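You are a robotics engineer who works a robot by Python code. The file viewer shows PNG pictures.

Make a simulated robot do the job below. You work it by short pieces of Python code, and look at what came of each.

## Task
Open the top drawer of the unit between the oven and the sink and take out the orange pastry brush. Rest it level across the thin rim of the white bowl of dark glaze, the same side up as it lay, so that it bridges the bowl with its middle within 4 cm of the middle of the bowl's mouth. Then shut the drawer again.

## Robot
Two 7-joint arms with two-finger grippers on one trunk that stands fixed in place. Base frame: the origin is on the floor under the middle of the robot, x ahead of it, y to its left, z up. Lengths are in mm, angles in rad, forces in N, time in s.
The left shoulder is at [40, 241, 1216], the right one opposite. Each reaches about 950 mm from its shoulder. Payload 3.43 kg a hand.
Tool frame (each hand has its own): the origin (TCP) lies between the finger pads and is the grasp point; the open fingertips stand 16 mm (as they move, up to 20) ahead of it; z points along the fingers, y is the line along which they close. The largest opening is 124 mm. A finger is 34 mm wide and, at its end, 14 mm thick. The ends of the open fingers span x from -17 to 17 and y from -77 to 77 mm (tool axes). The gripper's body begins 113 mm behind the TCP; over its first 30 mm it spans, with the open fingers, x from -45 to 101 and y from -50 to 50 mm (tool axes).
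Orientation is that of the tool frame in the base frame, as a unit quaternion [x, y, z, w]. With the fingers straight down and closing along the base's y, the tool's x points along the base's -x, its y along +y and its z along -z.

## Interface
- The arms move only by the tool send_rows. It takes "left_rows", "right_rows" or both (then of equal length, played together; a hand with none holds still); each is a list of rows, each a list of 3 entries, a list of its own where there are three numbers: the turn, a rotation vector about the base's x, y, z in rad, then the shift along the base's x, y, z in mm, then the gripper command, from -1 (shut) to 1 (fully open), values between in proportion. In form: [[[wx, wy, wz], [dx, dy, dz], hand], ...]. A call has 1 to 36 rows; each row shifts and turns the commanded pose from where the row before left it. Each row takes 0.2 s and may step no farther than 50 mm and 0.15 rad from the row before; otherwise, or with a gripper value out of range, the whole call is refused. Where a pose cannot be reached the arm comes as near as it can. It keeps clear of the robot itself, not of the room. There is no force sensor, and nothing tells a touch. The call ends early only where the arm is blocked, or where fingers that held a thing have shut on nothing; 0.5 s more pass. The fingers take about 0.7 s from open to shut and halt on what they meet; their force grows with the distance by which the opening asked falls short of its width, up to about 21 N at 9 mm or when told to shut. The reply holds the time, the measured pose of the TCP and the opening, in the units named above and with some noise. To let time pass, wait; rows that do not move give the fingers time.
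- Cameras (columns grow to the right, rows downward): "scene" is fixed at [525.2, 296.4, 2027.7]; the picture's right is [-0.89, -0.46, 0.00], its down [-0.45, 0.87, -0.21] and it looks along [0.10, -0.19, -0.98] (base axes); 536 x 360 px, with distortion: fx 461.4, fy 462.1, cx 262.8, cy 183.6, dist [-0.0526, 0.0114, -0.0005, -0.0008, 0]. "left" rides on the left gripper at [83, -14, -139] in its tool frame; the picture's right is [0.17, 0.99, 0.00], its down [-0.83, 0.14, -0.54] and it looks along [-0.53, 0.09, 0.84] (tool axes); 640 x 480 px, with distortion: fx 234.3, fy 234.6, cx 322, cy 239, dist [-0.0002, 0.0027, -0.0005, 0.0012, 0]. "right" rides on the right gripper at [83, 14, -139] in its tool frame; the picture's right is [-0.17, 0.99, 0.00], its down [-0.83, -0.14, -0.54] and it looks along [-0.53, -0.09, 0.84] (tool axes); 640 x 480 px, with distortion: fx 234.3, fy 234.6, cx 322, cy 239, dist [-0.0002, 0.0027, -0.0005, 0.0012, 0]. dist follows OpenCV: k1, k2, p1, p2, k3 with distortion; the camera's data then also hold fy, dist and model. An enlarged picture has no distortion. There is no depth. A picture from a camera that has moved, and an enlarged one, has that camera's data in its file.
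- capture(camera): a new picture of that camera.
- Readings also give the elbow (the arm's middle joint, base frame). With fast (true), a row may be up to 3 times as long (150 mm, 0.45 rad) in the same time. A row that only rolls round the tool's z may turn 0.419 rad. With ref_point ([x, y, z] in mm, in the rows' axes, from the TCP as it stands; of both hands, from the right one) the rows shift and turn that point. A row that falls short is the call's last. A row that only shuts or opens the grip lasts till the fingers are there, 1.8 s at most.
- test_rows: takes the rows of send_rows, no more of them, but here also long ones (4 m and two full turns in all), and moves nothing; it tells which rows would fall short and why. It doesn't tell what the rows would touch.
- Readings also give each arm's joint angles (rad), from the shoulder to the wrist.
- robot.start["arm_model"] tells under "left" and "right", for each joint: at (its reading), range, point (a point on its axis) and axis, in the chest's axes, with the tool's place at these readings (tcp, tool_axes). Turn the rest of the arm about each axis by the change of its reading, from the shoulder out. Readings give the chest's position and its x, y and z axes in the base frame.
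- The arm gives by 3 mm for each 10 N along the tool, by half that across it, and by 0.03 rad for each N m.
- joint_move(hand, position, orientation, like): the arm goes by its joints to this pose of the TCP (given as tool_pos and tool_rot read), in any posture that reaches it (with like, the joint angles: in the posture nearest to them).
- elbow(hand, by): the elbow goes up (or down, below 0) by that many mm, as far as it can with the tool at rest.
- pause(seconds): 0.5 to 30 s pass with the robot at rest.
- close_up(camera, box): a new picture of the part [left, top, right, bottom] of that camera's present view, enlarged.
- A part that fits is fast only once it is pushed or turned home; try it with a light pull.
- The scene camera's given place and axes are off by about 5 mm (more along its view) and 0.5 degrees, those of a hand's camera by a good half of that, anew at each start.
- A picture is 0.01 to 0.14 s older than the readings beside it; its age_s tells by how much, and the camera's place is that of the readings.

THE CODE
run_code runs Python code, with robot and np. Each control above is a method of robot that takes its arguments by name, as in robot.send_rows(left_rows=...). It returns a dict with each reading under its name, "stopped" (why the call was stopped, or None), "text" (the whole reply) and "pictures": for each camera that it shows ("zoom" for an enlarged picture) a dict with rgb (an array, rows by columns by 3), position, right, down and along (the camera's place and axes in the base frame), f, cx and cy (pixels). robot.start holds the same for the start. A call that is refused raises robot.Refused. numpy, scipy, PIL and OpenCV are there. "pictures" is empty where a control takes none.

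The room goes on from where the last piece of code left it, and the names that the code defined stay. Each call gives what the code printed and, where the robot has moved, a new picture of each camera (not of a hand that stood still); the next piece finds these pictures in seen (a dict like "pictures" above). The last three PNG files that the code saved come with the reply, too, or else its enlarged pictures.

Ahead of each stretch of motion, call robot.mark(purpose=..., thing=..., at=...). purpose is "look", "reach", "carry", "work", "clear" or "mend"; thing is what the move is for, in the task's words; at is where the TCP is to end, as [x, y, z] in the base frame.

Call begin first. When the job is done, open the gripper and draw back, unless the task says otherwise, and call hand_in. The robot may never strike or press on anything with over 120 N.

Request:
begin()

```text
The code runs in /workdir/runs/start0.
time: 0.0
left_tool_pos: [342.9, 236.4, 1137.4]
left_tool_rot: [-0.104, 0.995, 0.0, 0.001]
left_grip_width: 124.0
left_joint angles: [1.808, 1.021, -1.262, 2.293, -2.009, 2.363, -2.459]
left_elbow: [251.1, 539.0, 1278.1]
right_tool_pos: [327.2, -92.9, 1183.2]
right_tool_rot: [-0.102, 0.995, 0.001, -0.001]
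right_grip_width: 123.9
right_joint angles: [2.051, 0.602, -1.401, 2.159, -1.705, 2.096, -2.431]
right_elbow: [321.6, -423.3, 1366.4]
chest position: [0.4, -0.9, 1215.2]
chest axes: [[1.0, 0.0, 0.0], [0.0, 1.0, 0.0], [0.0, 0.0, 1.0]]
at 0 s; pictures: scene, right, left
```

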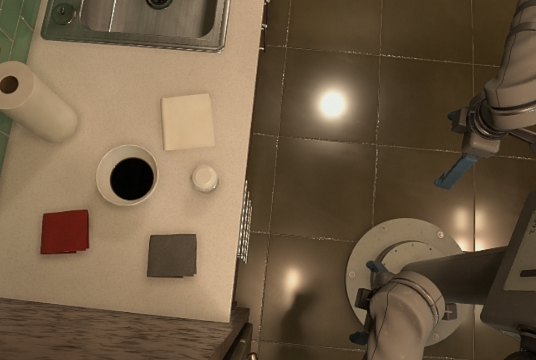

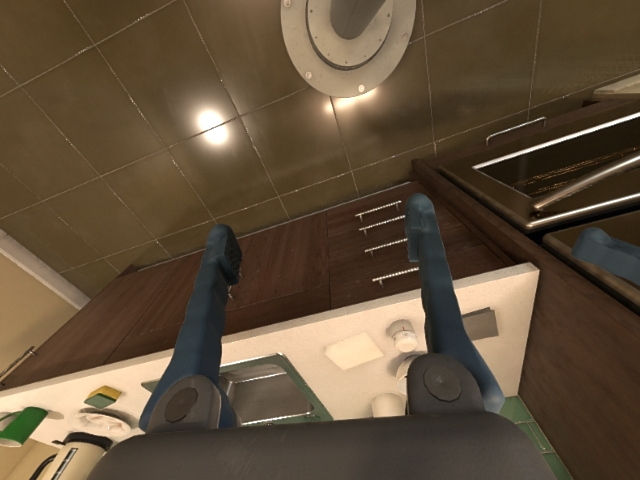

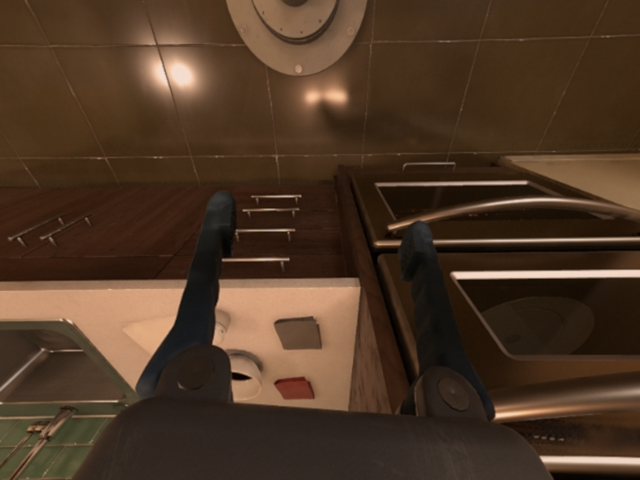

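```python
import json, cv2
from PIL import Image
S=robot.start
print(S.keys())
for k,p in S['pictures'].items():
    print(k,{a:(b if a!='rgb' else b.shape) for a,b in p.items()})
print(S['arm_model'])
print([m for m in dir(robot) if not m.startswith('_')])
for k,p in S['pictures'].items():
    Image.fromarray(p['rgb']).resize((p['rgb'].shape[1]*2,p['rgb'].shape[0]*2),Image.LANCZOS).save(f'{k}0.png')
```

```text
dict_keys(['stopped', 'text', 'time', 'left_tool_pos', 'left_tool_rot', 'left_grip_width', 'left_joint angles', 'left_elbow', 'right_tool_pos', 'right_tool_rot', 'right_grip_width', 'right_joint angles', 'right_elbow', 'chest position', 'chest axes', 'pictures', 'arm_model'])
scene {'position': array([ 525.2,  296.4, 2027.7]), 'right': array([-0.8871, -0.4616,  0.    ]), 'down': array([-0.451 ,  0.8666, -0.2135]), 'along': array([ 0.0986, -0.1894, -0.9769]), 'f': 461.4, 'cx': 262.8, 'cy': 183.6, 'fy': 462.1, 'dist': array([-0.0526,  0.0114, -0.0005, -0.0008,  0.    ]), 'model': 'radial', 'age_s': 0.097, 'rgb': (360, 536, 3)}
right {'position': array([ 242.8,  -98.7, 1321.9]), 'right': array([-0.0398,  0.9992,  0.0011]), 'down': array([0.8418, 0.0329, 0.5388]), 'along': array([ 0.5383,  0.0223, -0.8424]), 'f': 234.3, 'cx': 322.0, 'cy': 239.0, 'fy': 234.6, 'dist': array([-0.0002,  0.0027, -0.0005,  0.0012,  0.    ]), 'model': 'radial', 'age_s': 0.091, 'rgb': (480, 640, 3)}
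left {'position': array([ 263.9,  204.8, 1278.5]), 'right': array([-3.664e-01,  9.304e-01, -2.000e-04]), 'down': array([0.7834, 0.3087, 0.5395]), 'along': array([ 0.5021,  0.1975, -0.842 ]), 'f': 234.3, 'cx': 322.0, 'cy': 239.0, 'fy': 234.6, 'dist': array([-0.0002,  0.0027, -0.0005,  0.0012,  0.    ]), 'model': 'radial', 'age_s': 0.093, 'rgb': (480, 640, 3)}
{'left': {'at': [1.80903, 1.02067, -1.2617, 2.29336, -2.00818, 2.36387, -2.45987], 'range': [[-1.15192, 2.96706], [-0.40143, 2.56563], [-2.56563, 2.56563], [0.03491, 2.51327], [-2.86234, 2.86234], [-2.86234, 2.86234], [-3.00197, 3.00197]], 'point': [[40.0, 168.3, 0.0], [40.0, 241.2, 0.0], [95.8, 334.9, 13.6], [248.5, 537.9, 60.4], [296.7, 447.8, 103.6], [342.4, 235.7, 167.8], [342.5, 235.7, 112.8]], 'axis': [[0.0, -1.0, 0.0], [-0.236, 0.0, 0.9718], [-0.5081, -0.8524, -0.1234], [0.4768, -0.159, -0.8645], [-0.202, 0.9373, -0.2839], [0.3951, 0.7703, 0.5004], [-0.0002, -0.0002, 1.0]], 'slides': [False, False, False, False, False, False, False], 'tcp': [342.5, 235.8, -77.2], 'tool_axes': [[-0.9785, -0.2062, -0.0003], [-0.2062, 0.9785, 0.0002], [0.0002, 0.0002, -1.0]]}, 'right': {'at': [2.05163, 0.60196, -1.4008, 2.15967, -1.70519, 2.09649, -2.43177], 'range': [[-1.15192, 2.96706], [-0.40143, 2.56563], [-2.56563, 2.56563], [0.03491, 2.51327], [-2.86234, 2.86234], [-2.86234, 2.86234], [-3.00197, 3.00197]], 'point': [[40.0, -168.4, 0.0], [40.0, -241.3, 0.0], [120.3, -303.5, 41.9], [320.7, -423.3, 152.4], [340.6, -318.5, 182.9], [327.1, -94.5, 211.8], [327.1, -94.4, 156.8]], 'axis': [[0.0, -1.0, 0.0], [0.4625, 0.0, -0.8866], [0.7308, -0.5663, 0.3812], [-0.5408, -0.1395, 0.8295], [-0.0595, 0.99, 0.1277], [-0.687, 0.5283, -0.499], [-0.0006, 0.0015, -1.0]], 'slides': [False, False, False, False, False, False, False], 'tcp': [327.0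, -94.1, -33.2], 'tool_axes': [[-0.9789, -0.2044, 0.0003], [-0.2044, 0.9789, 0.0016], [-0.0006, 0.0015, -1.0]]}}
['Refused', 'start']
at 0 s; pictures: scene0.png, right0.png, left0.png
```

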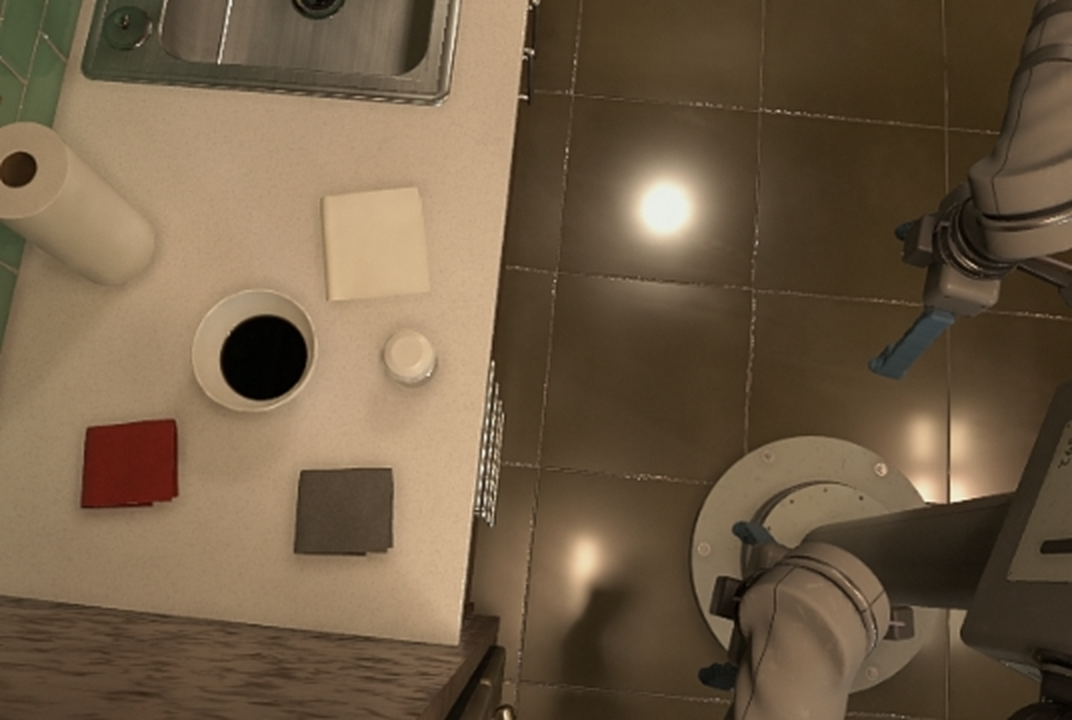

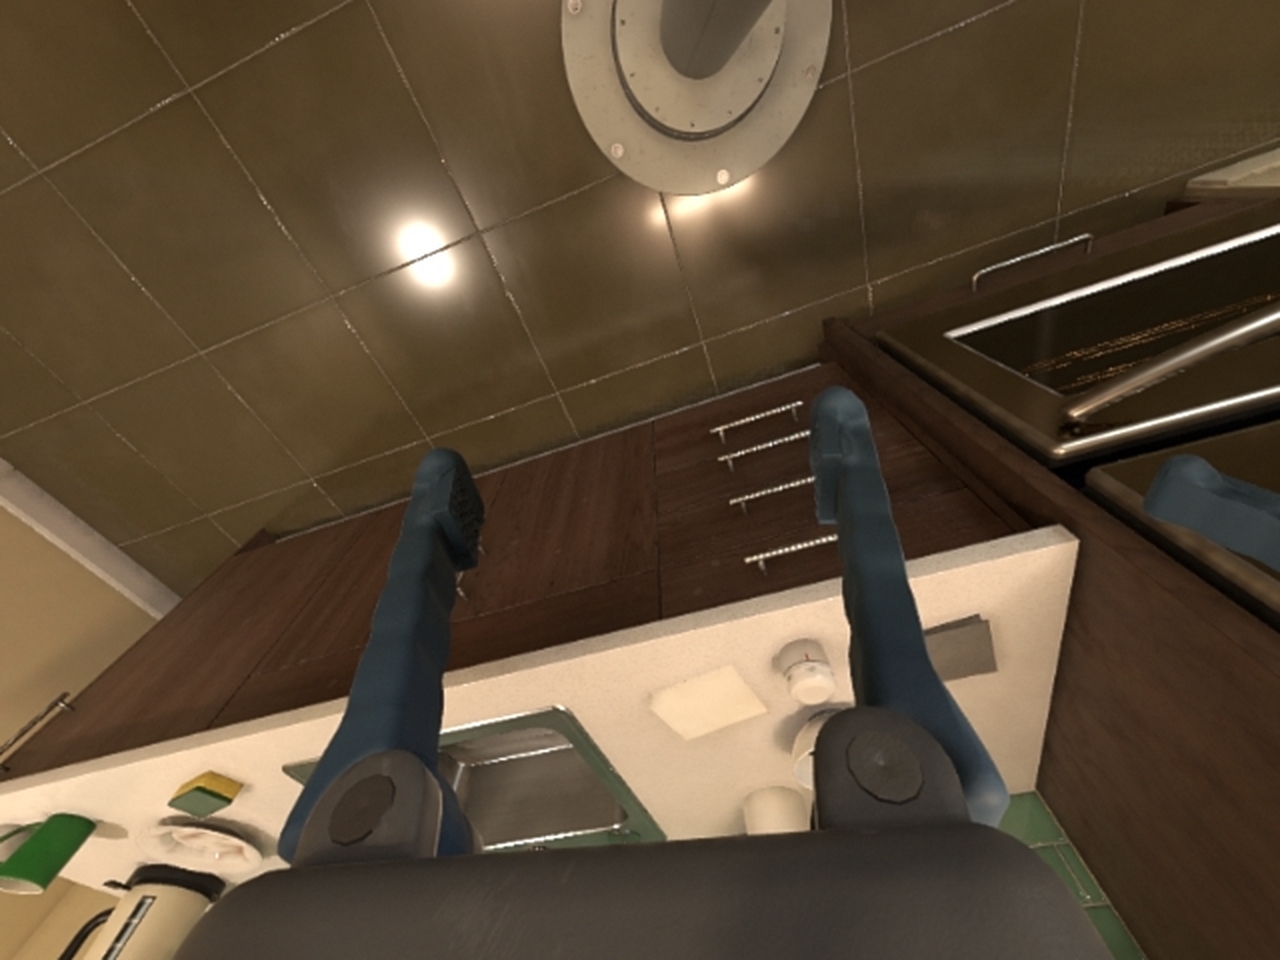

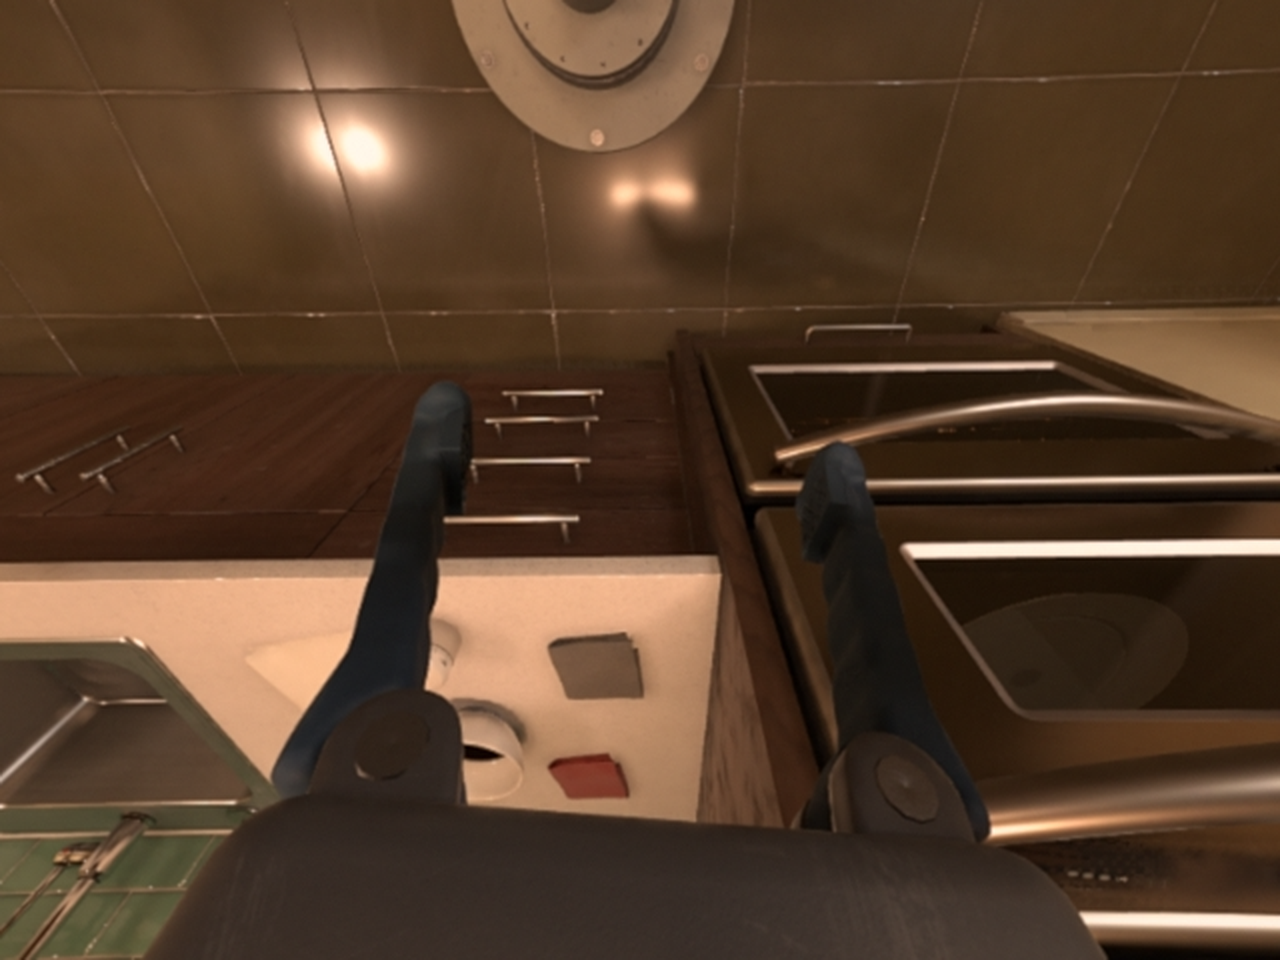

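```python
from scipy.spatial.transform import Rotation as Rot
from scipy.optimize import least_squares
def ray(p,u,v):
    fx=p['f'];fy=p.get('fy',fx)
    d=p.get('dist')
    if d is not None and np.any(np.array(d)!=0):
        K=np.array([[fx,0,p['cx']],[0,fy,p['cy']],[0,0,1.]])
        x,y=cv2.undistortPoints(np.array([[[u,v]]],float),K,np.array(d,float))[0,0]
    else:
        x=(u-p['cx'])/fx;y=(v-p['cy'])/fy
    r=np.array(p['right'])*x+np.array(p['down'])*y+np.array(p['along'])
    return np.array(p['position'],float),r/np.linalg.norm(r)
def proj(p,X):
    X=np.atleast_2d(X).astype(float)-p['position']
    c=np.stack([X@p['right'],X@p['down'],X@p['along']],1)
    fx=p['f'];fy=p.get('fy',fx)
    K=np.array([[fx,0,p['cx']],[0,fy,p['cy']],[0,0,1.]])
    d=p.get('dist'); d=np.zeros(5) if d is None else np.array(d,float)
    return cv2.projectPoints(c,np.zeros(3),np.zeros(3),K,d)[0][:,0]
def onz(p,u,v,z):
    o,r=ray(p,u,v);return o+r*(z-o[2])/r[2]
def tri(*obs):
    A=np.zeros((3,3));b=np.zeros(3);rs=[ray(*o) for o in obs]
    for o,r in rs:
        M=np.eye(3)-np.outer(r,r);A+=M;b+=M@o
    X=np.linalg.solve(A,b)
    return X.round(1),[round(float(np.linalg.norm(np.cross(X-o,r))),1) for o,r in rs]
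def zoom(cam,box,name=None):
    z=robot.close_up(camera=cam,box=box)['pictures']['zoom']
    if name: Image.fromarray(z['rgb']).save(name+'.png')
    return z
np.set_printoptions(suppress=True,precision=3)
P0=S['pictures']
zr=zoom('right',[340,190,460,300],'zr')
zl=zoom('left',[200,180,380,315],'zl')
zs=zoom('scene',[180,160,300,280],'zs')
for z in (zr,zl,zs): print({a:(b if a!='rgb' else b.shape) for a,b in z.items()})
print(tri((P0['scene'],229.3,322),(P0['right'],539,270),(P0['left'],359.7,286.3)))
```

```text
{'position': array([ 242.8,  -98.7, 1321.9]), 'right': array([-0.04 ,  0.999,  0.001]), 'down': array([0.842, 0.033, 0.539]), 'along': array([ 0.538,  0.022, -0.842]), 'f': 1023.9, 'cx': -20.2, 'cy': 213.6, 'age_s': 0.091, 'rgb': (480, 640, 3)}
{'position': array([ 263.9,  204.8, 1278.5]), 'right': array([-0.366,  0.93 , -0.   ]), 'down': array([0.783, 0.309, 0.539]), 'along': array([ 0.502,  0.198, -0.842]), 'f': 831.9, 'cx': 434.1, 'cy': 209.4, 'age_s': 0.093, 'rgb': (480, 640, 3)}
{'position': array([ 525.2,  296.4, 2027.7]), 'right': array([-0.887, -0.462,  0.   ]), 'down': array([-0.451,  0.867, -0.213]), 'along': array([ 0.099, -0.189, -0.977]), 'f': 1371.2, 'cx': 335.9, 'cy': 70.0, 'age_s': 0.097, 'rgb': (357, 536, 3)}
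(array([560.3, 405.4, 916.4]), [6.6, 7.3, 1.3])
at 0 s; pictures: zr.png, zl.png, zs.png
```

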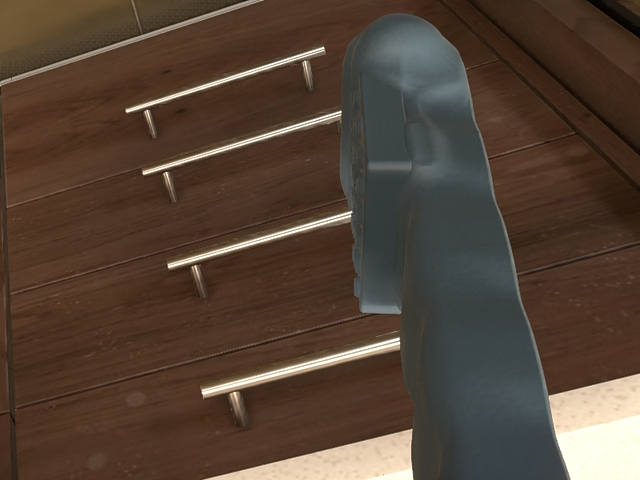

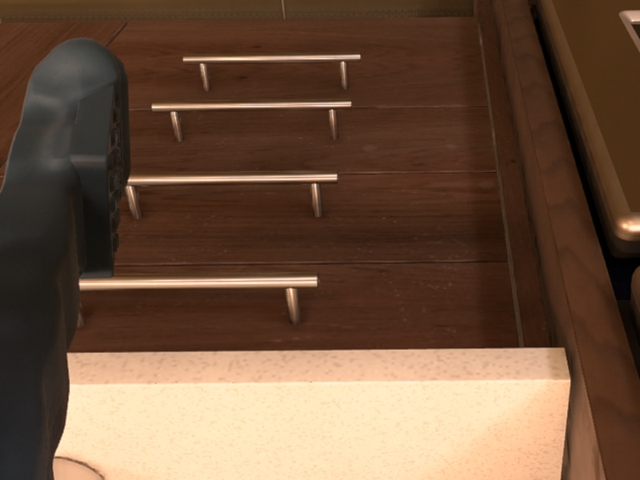

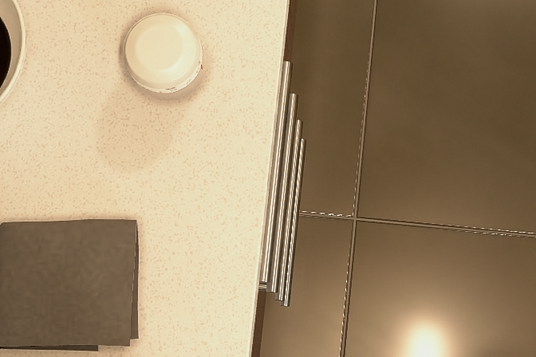

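```python
print('top handle right end',tri((zr,201.5,392),(zs,287,62)))
print('top handle left end',tri((zl,317,281.5),(zs,262.5,289)))
print('bottom right',tri((zr,126,110),(zl,183,59.5),(zs,302.5,139)),tri((zr,126,110),(zl,183,59.5)))
print('bottom left',tri((zr,325,50),(zl,360.5,57),(zs,285.5,306)),tri((zr,325,50),(zl,360.5,57)))
print('3 right',tri((zr,142.5,172.5),(zl,152,107),(zs,298.5,120)),tri((zr,142.5,172.5),(zl,152,107)))
print('2 right',tri((zr,167.5,266),(zs,293.5,94)))
print('2 left',tri((zl,337,177),(zs,272,294)))
zb=zoom('scene',[80,130,176,220],'zb')
zlb=zoom('left',[200,300,340,405],'zlb')
zrb=zoom('right',[350,290,550,440],'zrb')
```

```text
top handle right end (array([693.5,  70.4, 818.2]), [6.2, 6.2])
top handle left end (array([613.8, 261.3, 829.7]), [4.0, 4.0])
bottom right (array([691.2,  73. , 417.7]), [9.1, 6.4, 8.1]) (array([715. ,  71.6, 377.7]), [1.0, 1.0])
bottom left (array([618.5, 254.8, 416.9]), [9.7, 4.8, 9.3]) (array([638.7, 260.9, 378.6]), [0.8, 0.8])
3 right (array([692.8,  72.9, 536.4]), [8.7, 5.9, 7.3]) (array([715.5,  71.7, 503.3]), [0.5, 0.5])
2 right (array([692. ,  70.4, 677.5]), [7.0, 7.0])
2 left (array([613.2, 259.4, 691.5]), [2.3, 2.3])
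at 0 s; pictures: zb.png, zlb.png, zrb.png
```

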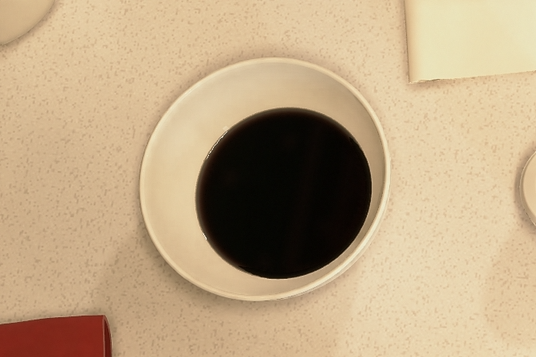

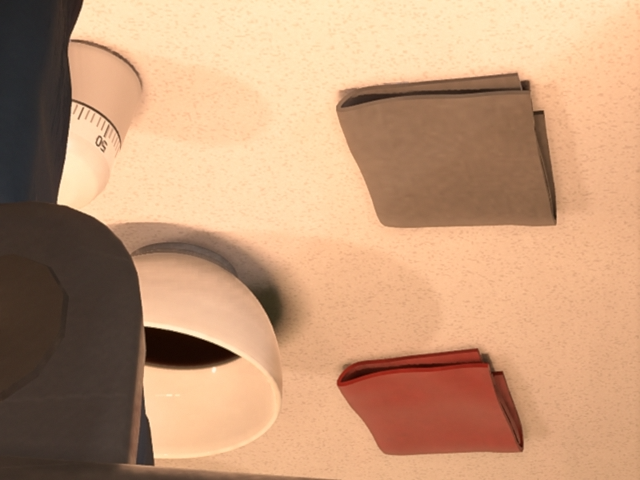

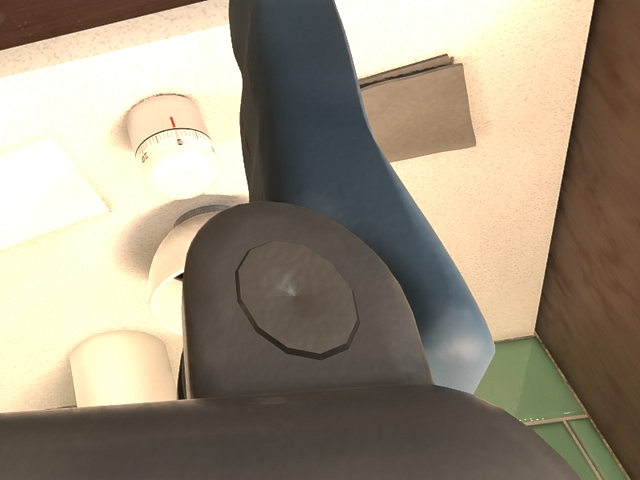

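```python
T={'scene':[(572,93),(760,111),(557,272),(753,290),(540,466),(520,684),(946,131)],
'right':[(480,231),(334,296),(203,353),(557,392),(702,343),(868,286),(189,90),(40,172),(850,72),(1058,221)],
'left':[(313,90),(100,91),(743,85),(382,313),(553,312),(727,309),(209,316),(905,306),(961,79)]}
tiles=[];Z={}
for c,l in T.items():
    for i,(u,v) in enumerate(l):
        u=(u-0.5)/2;v=(v-0.5)/2
        X=onz(P0[c],u,v,0)
        W,H=(536,360) if c=='scene' else (640,480)
        w=W/10;h=H/10
        uu=np.clip(u,w,W-w);vv=np.clip(v,h,H-h)
        z=zoom(c,[uu-w,vv-h,uu+w,vv+h]);Z[c,i]=z
        q=proj(z,X)[0]
        print(c,i,X.round(0),q.round(0))
        x0,y0=int(round(q[0]))-40,int(round(q[1]))-40
        im=np.array(Image.fromarray(z['rgb']).crop((x0,y0,x0+80,y0+80)).resize((240,240),Image.BICUBIC))
        im=np.clip(im.astype(float)*1.6,0,255).astype(np.uint8)
        cv2.putText(im,f'{c}{i}',(3,14),0,0.5,(0,255,0),1)
        cv2.drawMarker(im,(121,121),(0,255,255),0,8,1)
        z['q0']=(x0,y0)
        tiles.append(im)
while len(tiles)%6: tiles.append(np.zeros((240,240,3),np.uint8))
Image.fromarray(np.vstack([np.hstack(tiles[i:i+6]) for i in range(0,len(tiles),6)])).save('tiles.png')
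```

```text
scene 0 [ 945. -750.    0.] [267. 180.]
scene 1 [ 521. -919.    0.] [266. 180.]
scene 2 [ 771. -329.    0.] [267. 179.]
scene 3 [ 351. -500.    0.] [266. 179.]
scene 4 [601.  85.   0.] [267. 178.]
scene 5 [427. 513.   0.] [267. 265.]
scene 6 [   98. -1085.    -0.] [265. 181.]
right 0 [ 370. -505.    0.] [320. 240.]
right 1 [ 541. -919.    0.] [319. 239.]
right 2 [  713. -1342.     0.] [319. 240.]
right 3 [ 791. -338.    0.] [320. 239.]
right 4 [628.  80.   0.] [320. 240.]
right 5 [460. 504.   0.] [320. 239.]
right 6 [  124. -1098.     0.] [319. 223.]
right 7 [  293. -1517.     0.] [103. 242.]
right 8 [ 35. 336.   0.] [320. 178.]
right 9 [295. 926.   0.] [321. 240.]
left 0 [ 378. -505.    0.] [320. 223.]
left 1 [ 547. -920.    0.] [249. 227.]
left 2 [ 37. 337.   0.] [320. 211.]
left 3 [ 798. -332.    0.] [320. 240.]
left 4 [630.  89.   0.] [320. 240.]
left 5 [455. 513.   0.] [320. 240.]
left 6 [ 975. -758.    0.] [319. 239.]
left 7 [278. 942.   0.] [321. 240.]
left 8 [-136.  756.    0.] [320. 196.]
at 0 s; pictures: tiles.png
```

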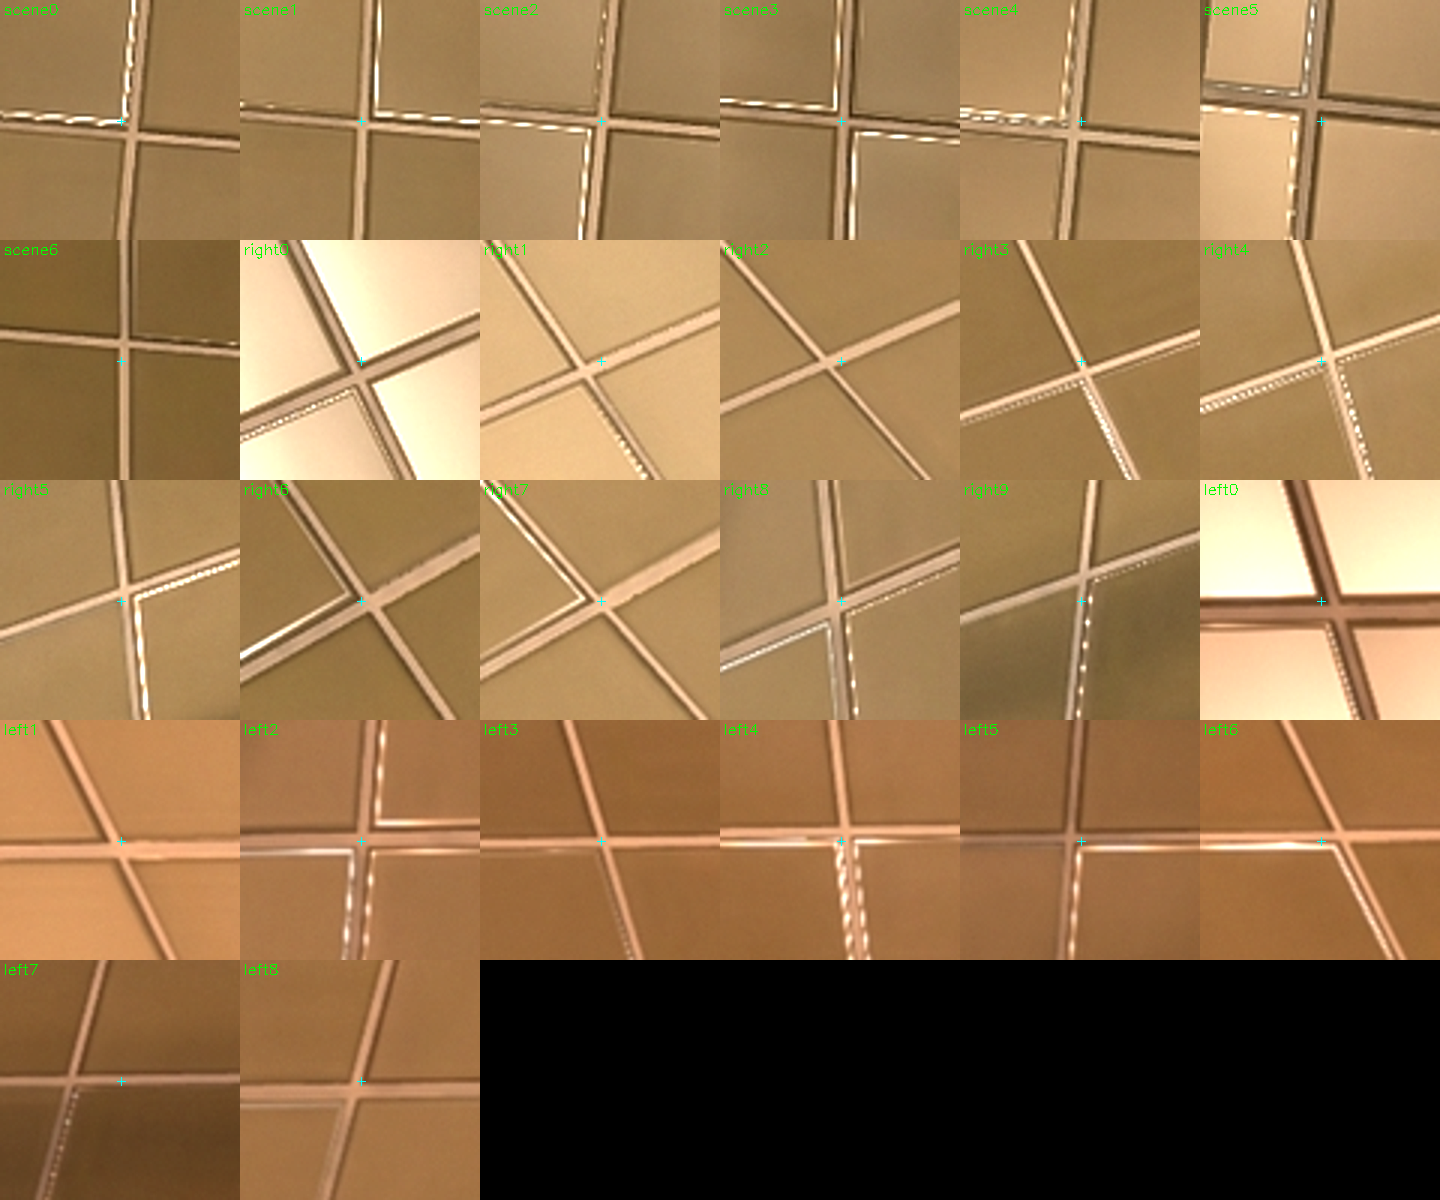

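```python
M=[(132,137),(363,124),(603,120),(843,120),(1073,134),(1311,105),(124,344),(360,379),(586,372),(827,363),(1086,373),(1329,359),(125,593),(368,602),(598,605),(833,606),(1084,576),(1335,612),(119,850),(364,838),(604,842),(843,832),(1071,838),(1339,836),(73,1081),(355,1091)]
tileobs=[]
th0=np.radians(22);U0=np.array([np.cos(th0),np.sin(th0),0]);V0=np.array([-np.sin(th0),np.cos(th0),0])
for (k,z),(a,b) in zip(Z.items(),M):
    u=z['q0'][0]+((a%240)+0.5)/3-0.5;v=z['q0'][1]+((b%240)+0.5)/3-0.5
    X=onz(z,u,v,0)-np.array([370,-505,0])
    ij=(round(X@U0/456),round(X@V0/456))
    tileobs.append((k[0],z,u,v,ij))
zc={}
zc['scene']=zoom('scene',[130,220,280,330],'zcs')
zc['right']=zoom('right',[450,250,560,345],'zcr')
zc['left']=zoom('left',[265,270,375,355],'zcl')
```

```text
at 0 s; pictures: zcs.png, zcr.png, zcl.png
```

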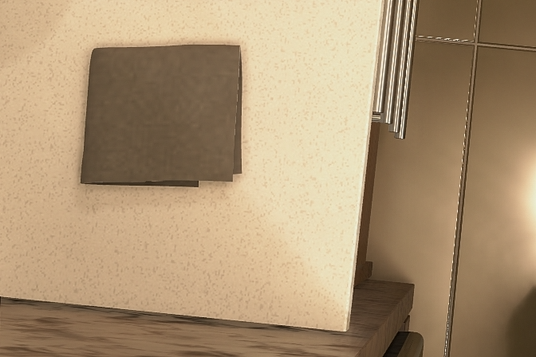

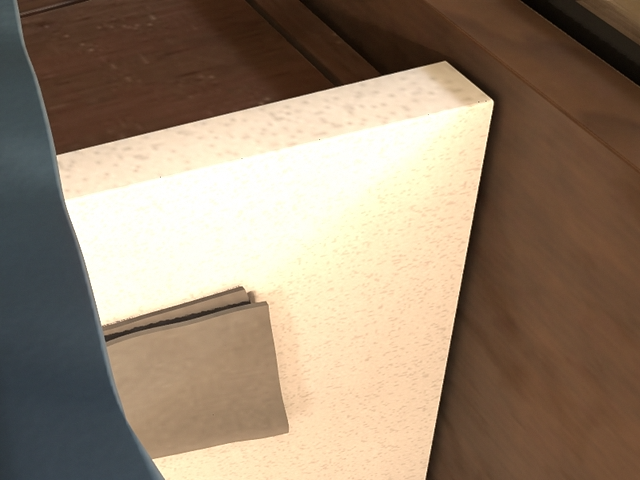

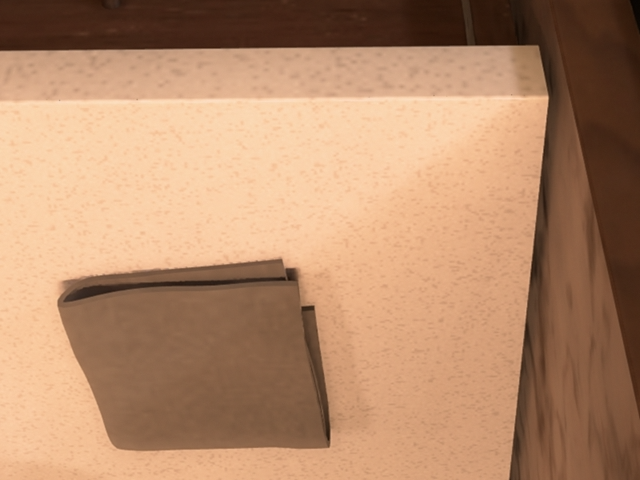

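```python
zp={}
zp['scene']=zoom('scene',[335,210,475,350],'zps')
zp['right']=zoom('right',[275,0,425,110],'zpr')
zp['left']=zoom('left',[220,0,375,100],'zpl')
```

```text
at 0 s; pictures: zps.png, zpr.png, zpl.png
```

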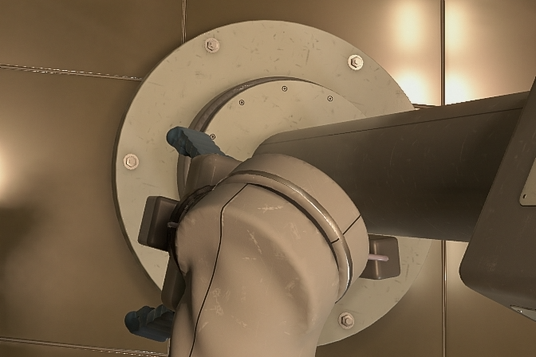

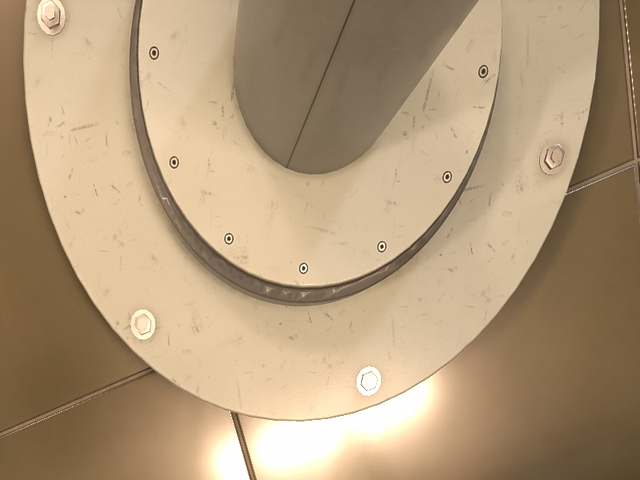

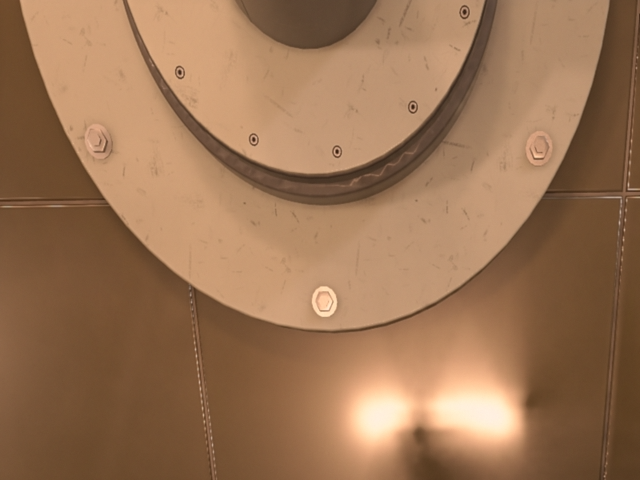

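```python
COR={c:np.zeros(6) for c in ('scene','left','right')}
def cor(p,c,x=None):
    x=COR[c] if x is None else x
    R=np.stack([p['right'],p['down'],p['along']],1)
    u,s,vt=np.linalg.svd(R);R=u@vt
    R2=R@Rot.from_rotvec(x[:3]).as_matrix()
    q=dict(p);q['right'],q['down'],q['along']=R2.T;q['position']=np.array(p['position'])+R@x[3:]
    return q
bolts=[('scene',131,161,30),('scene',212,45,-30),('scene',356,62,-90),('scene',346,320,150),
('right',52,16,-90),('right',143,324,-30),('right',369,381,30),('right',553,158,90),('left',97.5,141,-30),('left',324,301,30),('left',539,147,90)]
free={'hR':[('right',zr,201.5,392),('scene',zs,287,62)],
'hL':[('left',zl,317,281.5),('scene',zs,262.5,289)],
'bR':[('right',zr,126,110),('left',zl,183,59.5),('scene',zs,302.5,139)],
'bL':[('right',zr,325,50),('left',zl,360.5,57),('scene',zs,285.5,306)],
'3R':[('right',zr,142.5,172.5),('left',zl,152,107),('scene',zs,298.5,120)],
'2R':[('right',zr,167.5,266),('scene',zs,293.5,94)],
'2L':[('left',zl,337,177),('scene',zs,272,294)],
'corner':[('scene',zc['scene'],346,331),('right',zc['right'],493,100),('left',zc['left'],548,95)],
'cornerlow':[('right',zc['right'],446,61),('left',zc['left'],538,45),('scene',zc['scene'],349.5,330)],
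'cl1':[('scene',zc['scene'],232.5,181),('right',zc['right'],267,304),('left',zc['left'],298,283)],
'cl2':[('scene',zc['scene'],80.5,182.5),('right',zc['right'],288,432),('left',zc['left'],328,446)],
}
names=list(free)
X0=np.concatenate([np.zeros(18),[370,-505,th0,456,0,260,25]]+[tri(*[o[1:] for o in free[n]])[0] for n in names])
def res(x):
    C={'scene':x[:6],'left':x[6:12],'right':x[12:18]}
    r=[x[:3]/0.007,x[3:6]/np.array([5,5,8]),x[6:9]/0.004,x[9:12]/2.5,x[12:15]/0.004,x[15:18]/2.5]
    gx,gy,th,pit,gz,br,bz=x[18:25]
    U=np.array([np.cos(th),np.sin(th),0]);V=np.array([-np.sin(th),np.cos(th),0])
    r.append([gz/2])
    for c,z,u,v,ij in tileobs:
        r.append((proj(cor(z,c,C[c]),np.array([gx,gy,gz])+pit*(ij[0]*U+ij[1]*V))[0]-[u,v])/0.8)
    for c,u,v,a in bolts:
        a=np.radians(a);r.append((proj(cor(zp[c],c,C[c]),np.array([br*np.cos(a),br*np.sin(a),bz]))[0]-[u,v])/1.0)
    for i,n in enumerate(names):
        for c,z,u,v in free[n]:
            r.append((proj(cor(z,c,C[c]),x[25+3*i:28+3*i])[0]-[u,v])/1.0)
    return np.concatenate(r)
s=least_squares(res,X0,x_scale='jac')
x=s.x;print(np.sqrt(np.mean(s.fun**2)),np.abs(s.fun).max());print(x[:18].reshape(3,6));print(x[18:25],np.degrees(x[20]))
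COR={'scene':x[:6],'left':x[6:12],'right':x[12:18]}
th=x[20];U=np.array([np.cos(th),np.sin(th),0]);V=np.array([-np.sin(th),np.cos(th),0]);ZZ=np.array([0,0,1.]);KF=np.stack([U,V,ZZ],1)
sd=np.sqrt(np.diag(np.linalg.inv(s.jac.T@s.jac)))
for i,n in enumerate(names): print(n,x[25+3*i:28+3*i].round(1),(x[25+3*i:28+3*i]@KF).round(1),sd[25+3*i:28+3*i].round(1))
```

```text
5.059744632963154 26.17848327011392
[[ -0.002  -0.036  -0.123   8.459  64.072 -18.103]
 [  0.006   0.072  -0.1    36.882  -9.178  -8.129]
 [  0.003   0.073  -0.105  31.116   8.232   5.537]]
[ 428.763 -444.855    0.511  452.288    0.002  244.23    56.277] 29.278161555835055
hR [688.2 160.3 808.5] [ 678.7 -196.7  808.5] [1.8 1.1 2.2]
hL [588.6 337.  813.1] [678.2   6.1 813.1] [1.7 1.2 2.5]
bR [686.6 162.5 394. ] [ 678.4 -194.   394. ] [1.9 1.  3.3]
bL [588.4 336.8 398.2] [677.9   6.1 398.2] [1.6 1.3 3.3]
3R [687.6 162.1 517.5] [ 679.  -194.9  517.5] [1.8 1.  2.8]
2R [687.6 160.9 663.7] [ 678.4 -195.9  663.7] [1.9 1.1 2.6]
2L [589.4 336.4 665.7] [678.7   5.2 665.7] [1.8 1.2 3.2]
corner [508.8 477.1 913.9] [677.1 167.3 913.9] [1.4 1.4 1.7]
cornerlow [508.7 477.4 885.7] [677.2 167.7 885.7] [1.4 1.4 1.7]
cl1 [638.6 438.5 923.3] [771.5  70.2 923.3] [1.6 1.4 1.7]
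cl2 [728.3 502.1 926. ] [880.8  81.8 926. ] [1.8 1.5 1.6]
at 0 s; pictures: none, as the robot has not moved
```

```python
def res(x):
    C={'scene':x[:6],'left':x[6:12],'right':x[12:18]}
    r=[x[:3]/0.007,x[3:6]/np.array([5,5,8]),x[6:9]/0.004,x[9:12]/2.5,x[12:15]/0.004,x[15:18]/2.5]
    gx,gy,th,pit,gz,br,bz=x[18:25]
    U=np.array([np.cos(th),np.sin(th),0]);V=np.array([-np.sin(th),np.cos(th),0])
    r.append([gz/2])
    for c,z,u,v,ij in tileobs:
        r.append((proj(cor(z,c,C[c]),np.array([gx,gy,gz])+pit*(ij[0]*U+ij[1]*V))[0]-[u,v])/0.8)
    for c,u,v,a in bolts:
        a=np.radians(a)+x[-1];r.append((proj(cor(zp[c],c,C[c]),np.array([br*np.cos(a),br*np.sin(a),bz]))[0]-[u,v])/1.0)
    for i,n in enumerate(names):
        for c,z,u,v in free[n]:
            r.append((proj(cor(z,c,C[c]),x[25+3*i:28+3*i])[0]-[u,v])/1.0)
    return np.concatenate(r)
s=least_squares(res,np.append(X0,-0.13),x_scale='jac')
x=s.x;print(np.sqrt(np.mean(s.fun**2)),np.abs(s.fun).max());print(x[:18].reshape(3,6));print(x[18:25],np.degrees(x[20]),np.degrees(x[-1]))
COR={'scene':x[:6],'left':x[6:12],'right':x[12:18]}
th=x[20];U=np.array([np.cos(th),np.sin(th),0]);V=np.array([-np.sin(th),np.cos(th),0]);ZZ=np.array([0,0,1.]);KF=np.stack([U,V,ZZ],1)
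sd=np.sqrt(np.diag(np.linalg.inv(s.jac.T@s.jac)))
for i,n in enumerate(names): print(n,x[25+3*i:28+3*i].round(1),(x[25+3*i:28+3*i]@KF).round(1),sd[25+3*i:28+3*i].round(1))
xba=x.copy()
```

```text
0.6561983782851302 3.799176226913346
[[ 0.005 -0.008  0.001  0.096  1.226 -1.077]
 [ 0.004 -0.     0.004  0.733  0.475 -1.044]
 [ 0.001  0.002 -0.     3.065 -2.946 -1.483]]
[ 370.163 -500.874    0.384  453.12    -0.535  244.529   51.427] 21.9984209935805 -9.357962045028163
hR [703.1  73.3 807.1] [ 679.4 -195.4  807.1] [1.9 1.8 2.2]
hL [626.4 261.4 810.7] [678.7   7.8 810.7] [1.9 1.7 2.5]
bR [702.1  73.4 392.8] [ 678.5 -195.   392.8] [1.9 1.8 3.3]
bL [626.8 259.  395.8] [678.2   5.4 395.8] [1.8 1.7 3.3]
3R [702.9  73.4 516.5] [ 679.2 -195.2  516.5] [1.9 1.8 2.8]
2R [702.7  73.2 662.1] [ 679.  -195.3  662.1] [1.9 1.8 2.6]
2L [627.5 259.9 662.8] [679.2   6.  662.8] [1.9 1.7 3.2]
corner [564.9 411.6 910.7] [677.9 170.  910.7] [1.7 1.7 1.7]
cornerlow [564.8 411.8 882.5] [677.9 170.2 882.5] [1.7 1.7 1.7]
cl1 [688.9 356.5 921.2] [772.3  72.5 921.2] [1.9 1.9 1.7]
cl2 [785.8 408.2 924.1] [881.5  84.2 924.1] [2.1 2.1 1.6]
at 0 s; pictures: none, as the robot has not moved
```

```python
def K(X): return (np.asarray(X)@KF)
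def B(k): return KF@np.asarray(k,float)
def onk(p,c,u,v,ax,val):
    o,r=ray(cor(p,c),u,v);o=K(o);r=K(r);return (o+r*(val-o[ax])/r[ax]).round(1)
def trik(*obs):
    X,e=tri(*[(cor(p,c),u,v) for p,c,u,v in obs]);return K(X).round(1),e
print('post foot L',onk(zl,'left',295,320,2,809),'R',onk(zr,'right',241,425,2,809))
print('bar dia',onk(zl,'left',200,277,0,679),onk(zl,'left',200,288.5,0,679))
for uu in (708,712):
    print('drawer bottom edge',onk(zl,'left',508,262,0,uu),onk(zr,'right',15,408,0,uu),onk(zl,'left',497,172,0,uu))
print('oven side front',onk(zc['scene'],'scene',414,284,2,0))
print('oven lower handle end',trik((P0['left'],'left',389,228),(P0['right'],'right',534,207.5)))
print('oven door top corner',trik((P0['left'],'left',376,244),(P0['right'],'right',529,227)))
print('timer top',trik((zs,'scene',161,52),(zrb,'right',180,180)))
# bowl rim
im=zb['rgb'];Image.fromarray(im).resize((1608,1071),Image.BICUBIC).save('zb3.png')
zlb2=zoom('left',[215,345,285,405],'zlb2')
zrb2=zoom('right',[380,345,440,405],'zrb2')
```

```text
post foot L [714.8 -13.9 809. ] R [ 716.3 -176.7  809. ]
bar dia [679.  -79.1 803.1] [679.  -76.  816.5]
drawer bottom edge [708.  146.2 749.3] [ 708.  -334.9  743.7] [708.  146.9 607.1]
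drawer bottom edge [712.  146.8 743.8] [ 712.  -336.1  739.2] [712.  147.5 600.1]
oven side front [660.3 174.5   0. ]
oven lower handle end (array([625. , 262.3, 752.5]), [0.2, 0.2])
oven door top corner (array([644.8, 221.8, 798. ]), [1.1, 1.1])
timer top (array([ 769.7, -160.2,  968.9]), [2.6, 2.6])
at 0 s; pictures: zb3.png, zlb2.png, zrb2.png
```

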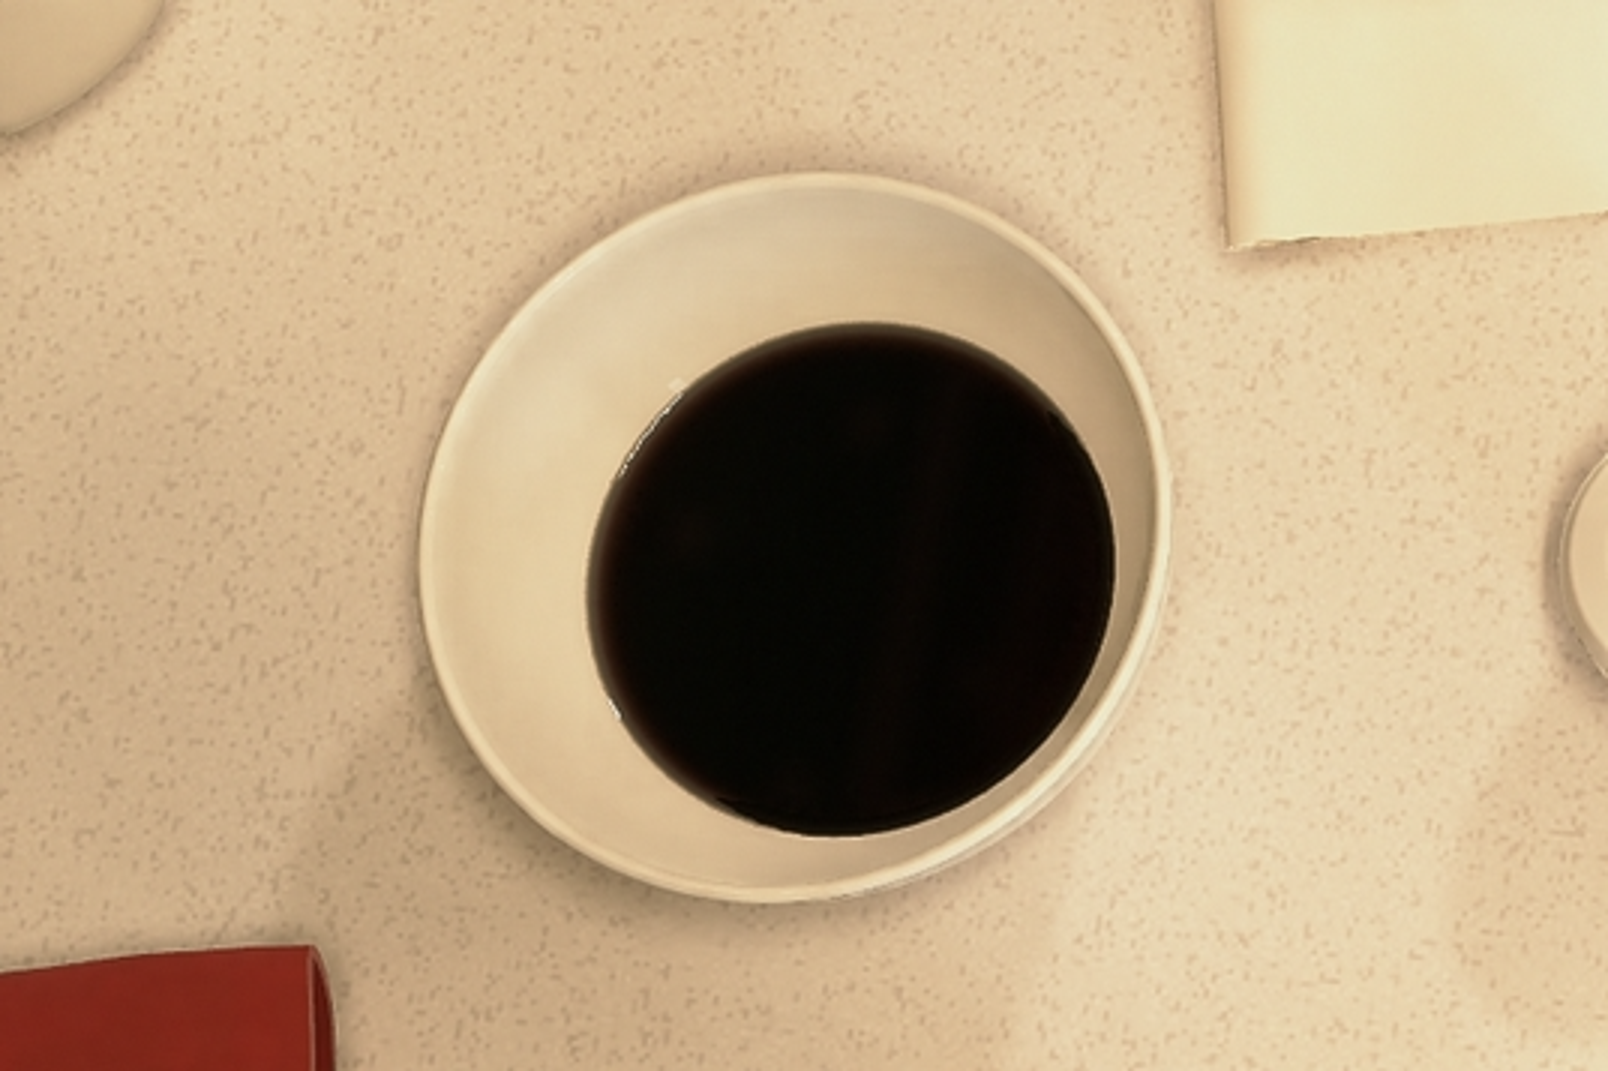

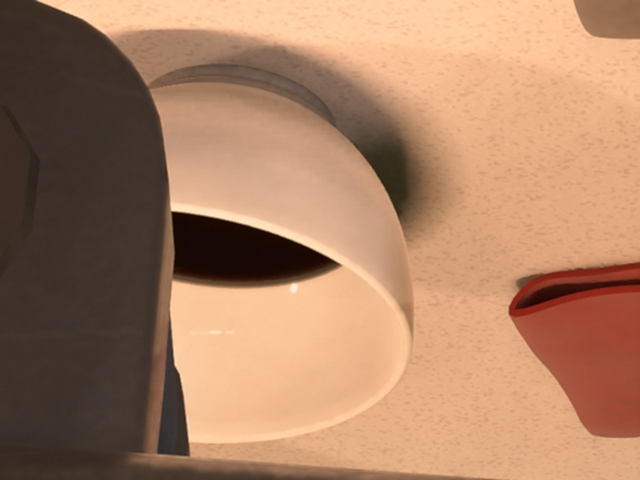

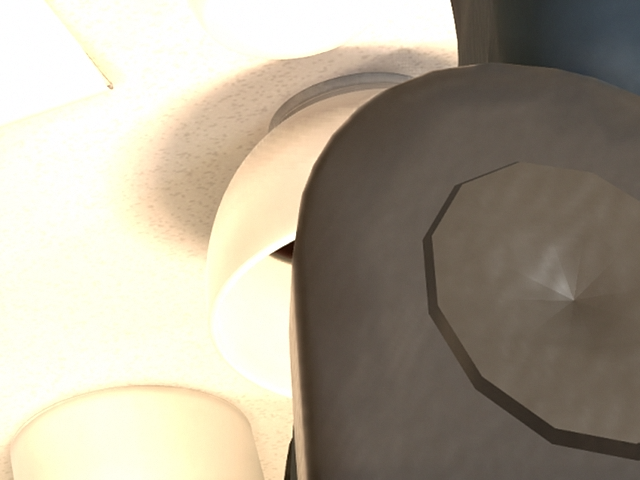

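```python
rimS=[(820,180),(1000,228),(1110,360),(1162,500),(1120,680),(1000,822),(780,896),(600,850),(480,720),(426,560),(480,380),(620,240)]
rimL=[(180,207),(250,222),(340,260),(390,300),(408,345),(380,397),(310,428),(220,440)]
rimR=[(285,240),(240,271),(217,320),(245,371)]
rimobs=[(zb,'scene',(a+.5)/3-.5,(b+.5)/3-.5) for a,b in rimS]+[(zlb2,'left',a,b) for a,b in rimL]+[(zrb2,'right',a,b) for a,b in rimR]
def onk_(p,c,u,v,ax,val):
    o,r=ray(cor(p,c),u,v);o=K(o);r=K(r);return (o+r*(val-o[ax])/r[ax])
def rr(x): return [np.linalg.norm(onk_(*o,2,x[2])[:2]-x[:2])-x[3] for o in rimobs]
s=least_squares(rr,[950,-130,990,72]);print(s.x,s.fun.round(1));bowl=s.x
print('towel',onk(P0['scene'],'scene',56,120,2,911),onk(P0['scene'],'scene',9,84,2,1150))
for h in ('left','right'): print(h,K(S[h+'_tool_pos']),K(S[h+'_elbow']))
print('shoulders',K([40,241,1216]),K([40,-241,1216]))
AM=S['arm_model'];CH=np.array([0,0,1215.6])
def fk(h,q,pts=False):
    m=AM[h];R=np.eye(3);t=np.zeros(3);out=[]
    for i in range(7):
        p=np.array(m['point'][i]);a=np.array(m['axis'][i]);a=a/np.linalg.norm(a)
        out.append(R@p+t+CH)
        Ri=Rot.from_rotvec(a*(q[i]-m['at'][i])).as_matrix()
        t=t+R@(p-Ri@p);R=R@Ri
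    P=R@np.array(m['tcp'])+t+CH;Rt=R@np.array(m['tool_axes']).T
    return (P,Rt,np.array(out)) if pts else (P,Rt)
def ik(h,P,R,q0,w=0.3):
    rg=np.array(AM[h]['range']);q0=np.clip(q0,rg[:,0]+.02,rg[:,1]-.02)
    def f(q):
        p,r=fk(h,q);return np.concatenate([(p-P),300*Rot.from_matrix(r@R.T).as_rotvec(),w*(q-q0)])
    s=least_squares(f,q0,bounds=(rg[:,0]+.01,rg[:,1]-.01));return s.x,np.linalg.norm(s.fun[:6])
print(fk('right',S['right_joint angles']))
```

```text
[ 949.805 -144.61   978.815   72.875] [ 0.7  0.7 -2.3  0.1 -0.4 -0.1 -0.3 -0.9 -2.5  0.3 -0.3 -0.3  0.3 -0.3
 -0.2  0.9  1.2  1.2  0.3  0.9  0.5  1.2 -0.2 -0.7]
towel [1182.2 -286.5  911. ] [1174.  -278.2 1150. ]
left [ 406.486   90.745 1137.4  ] [ 434.718  405.7   1278.1  ]
right [ 268.579 -208.699 1183.2  ] [ 139.625 -512.947 1366.4  ]
shoulders [ 127.362  208.471 1216.   ] [ -53.186 -238.437 1216.   ]
(array([ 327.175,  -93.993, 1182.287]), array([[-0.979, -0.203, -0.001],
       [-0.203,  0.979,  0.002],
       [ 0.001,  0.002, -1.   ]]))
at 0 s; pictures: none, as the robot has not moved
```

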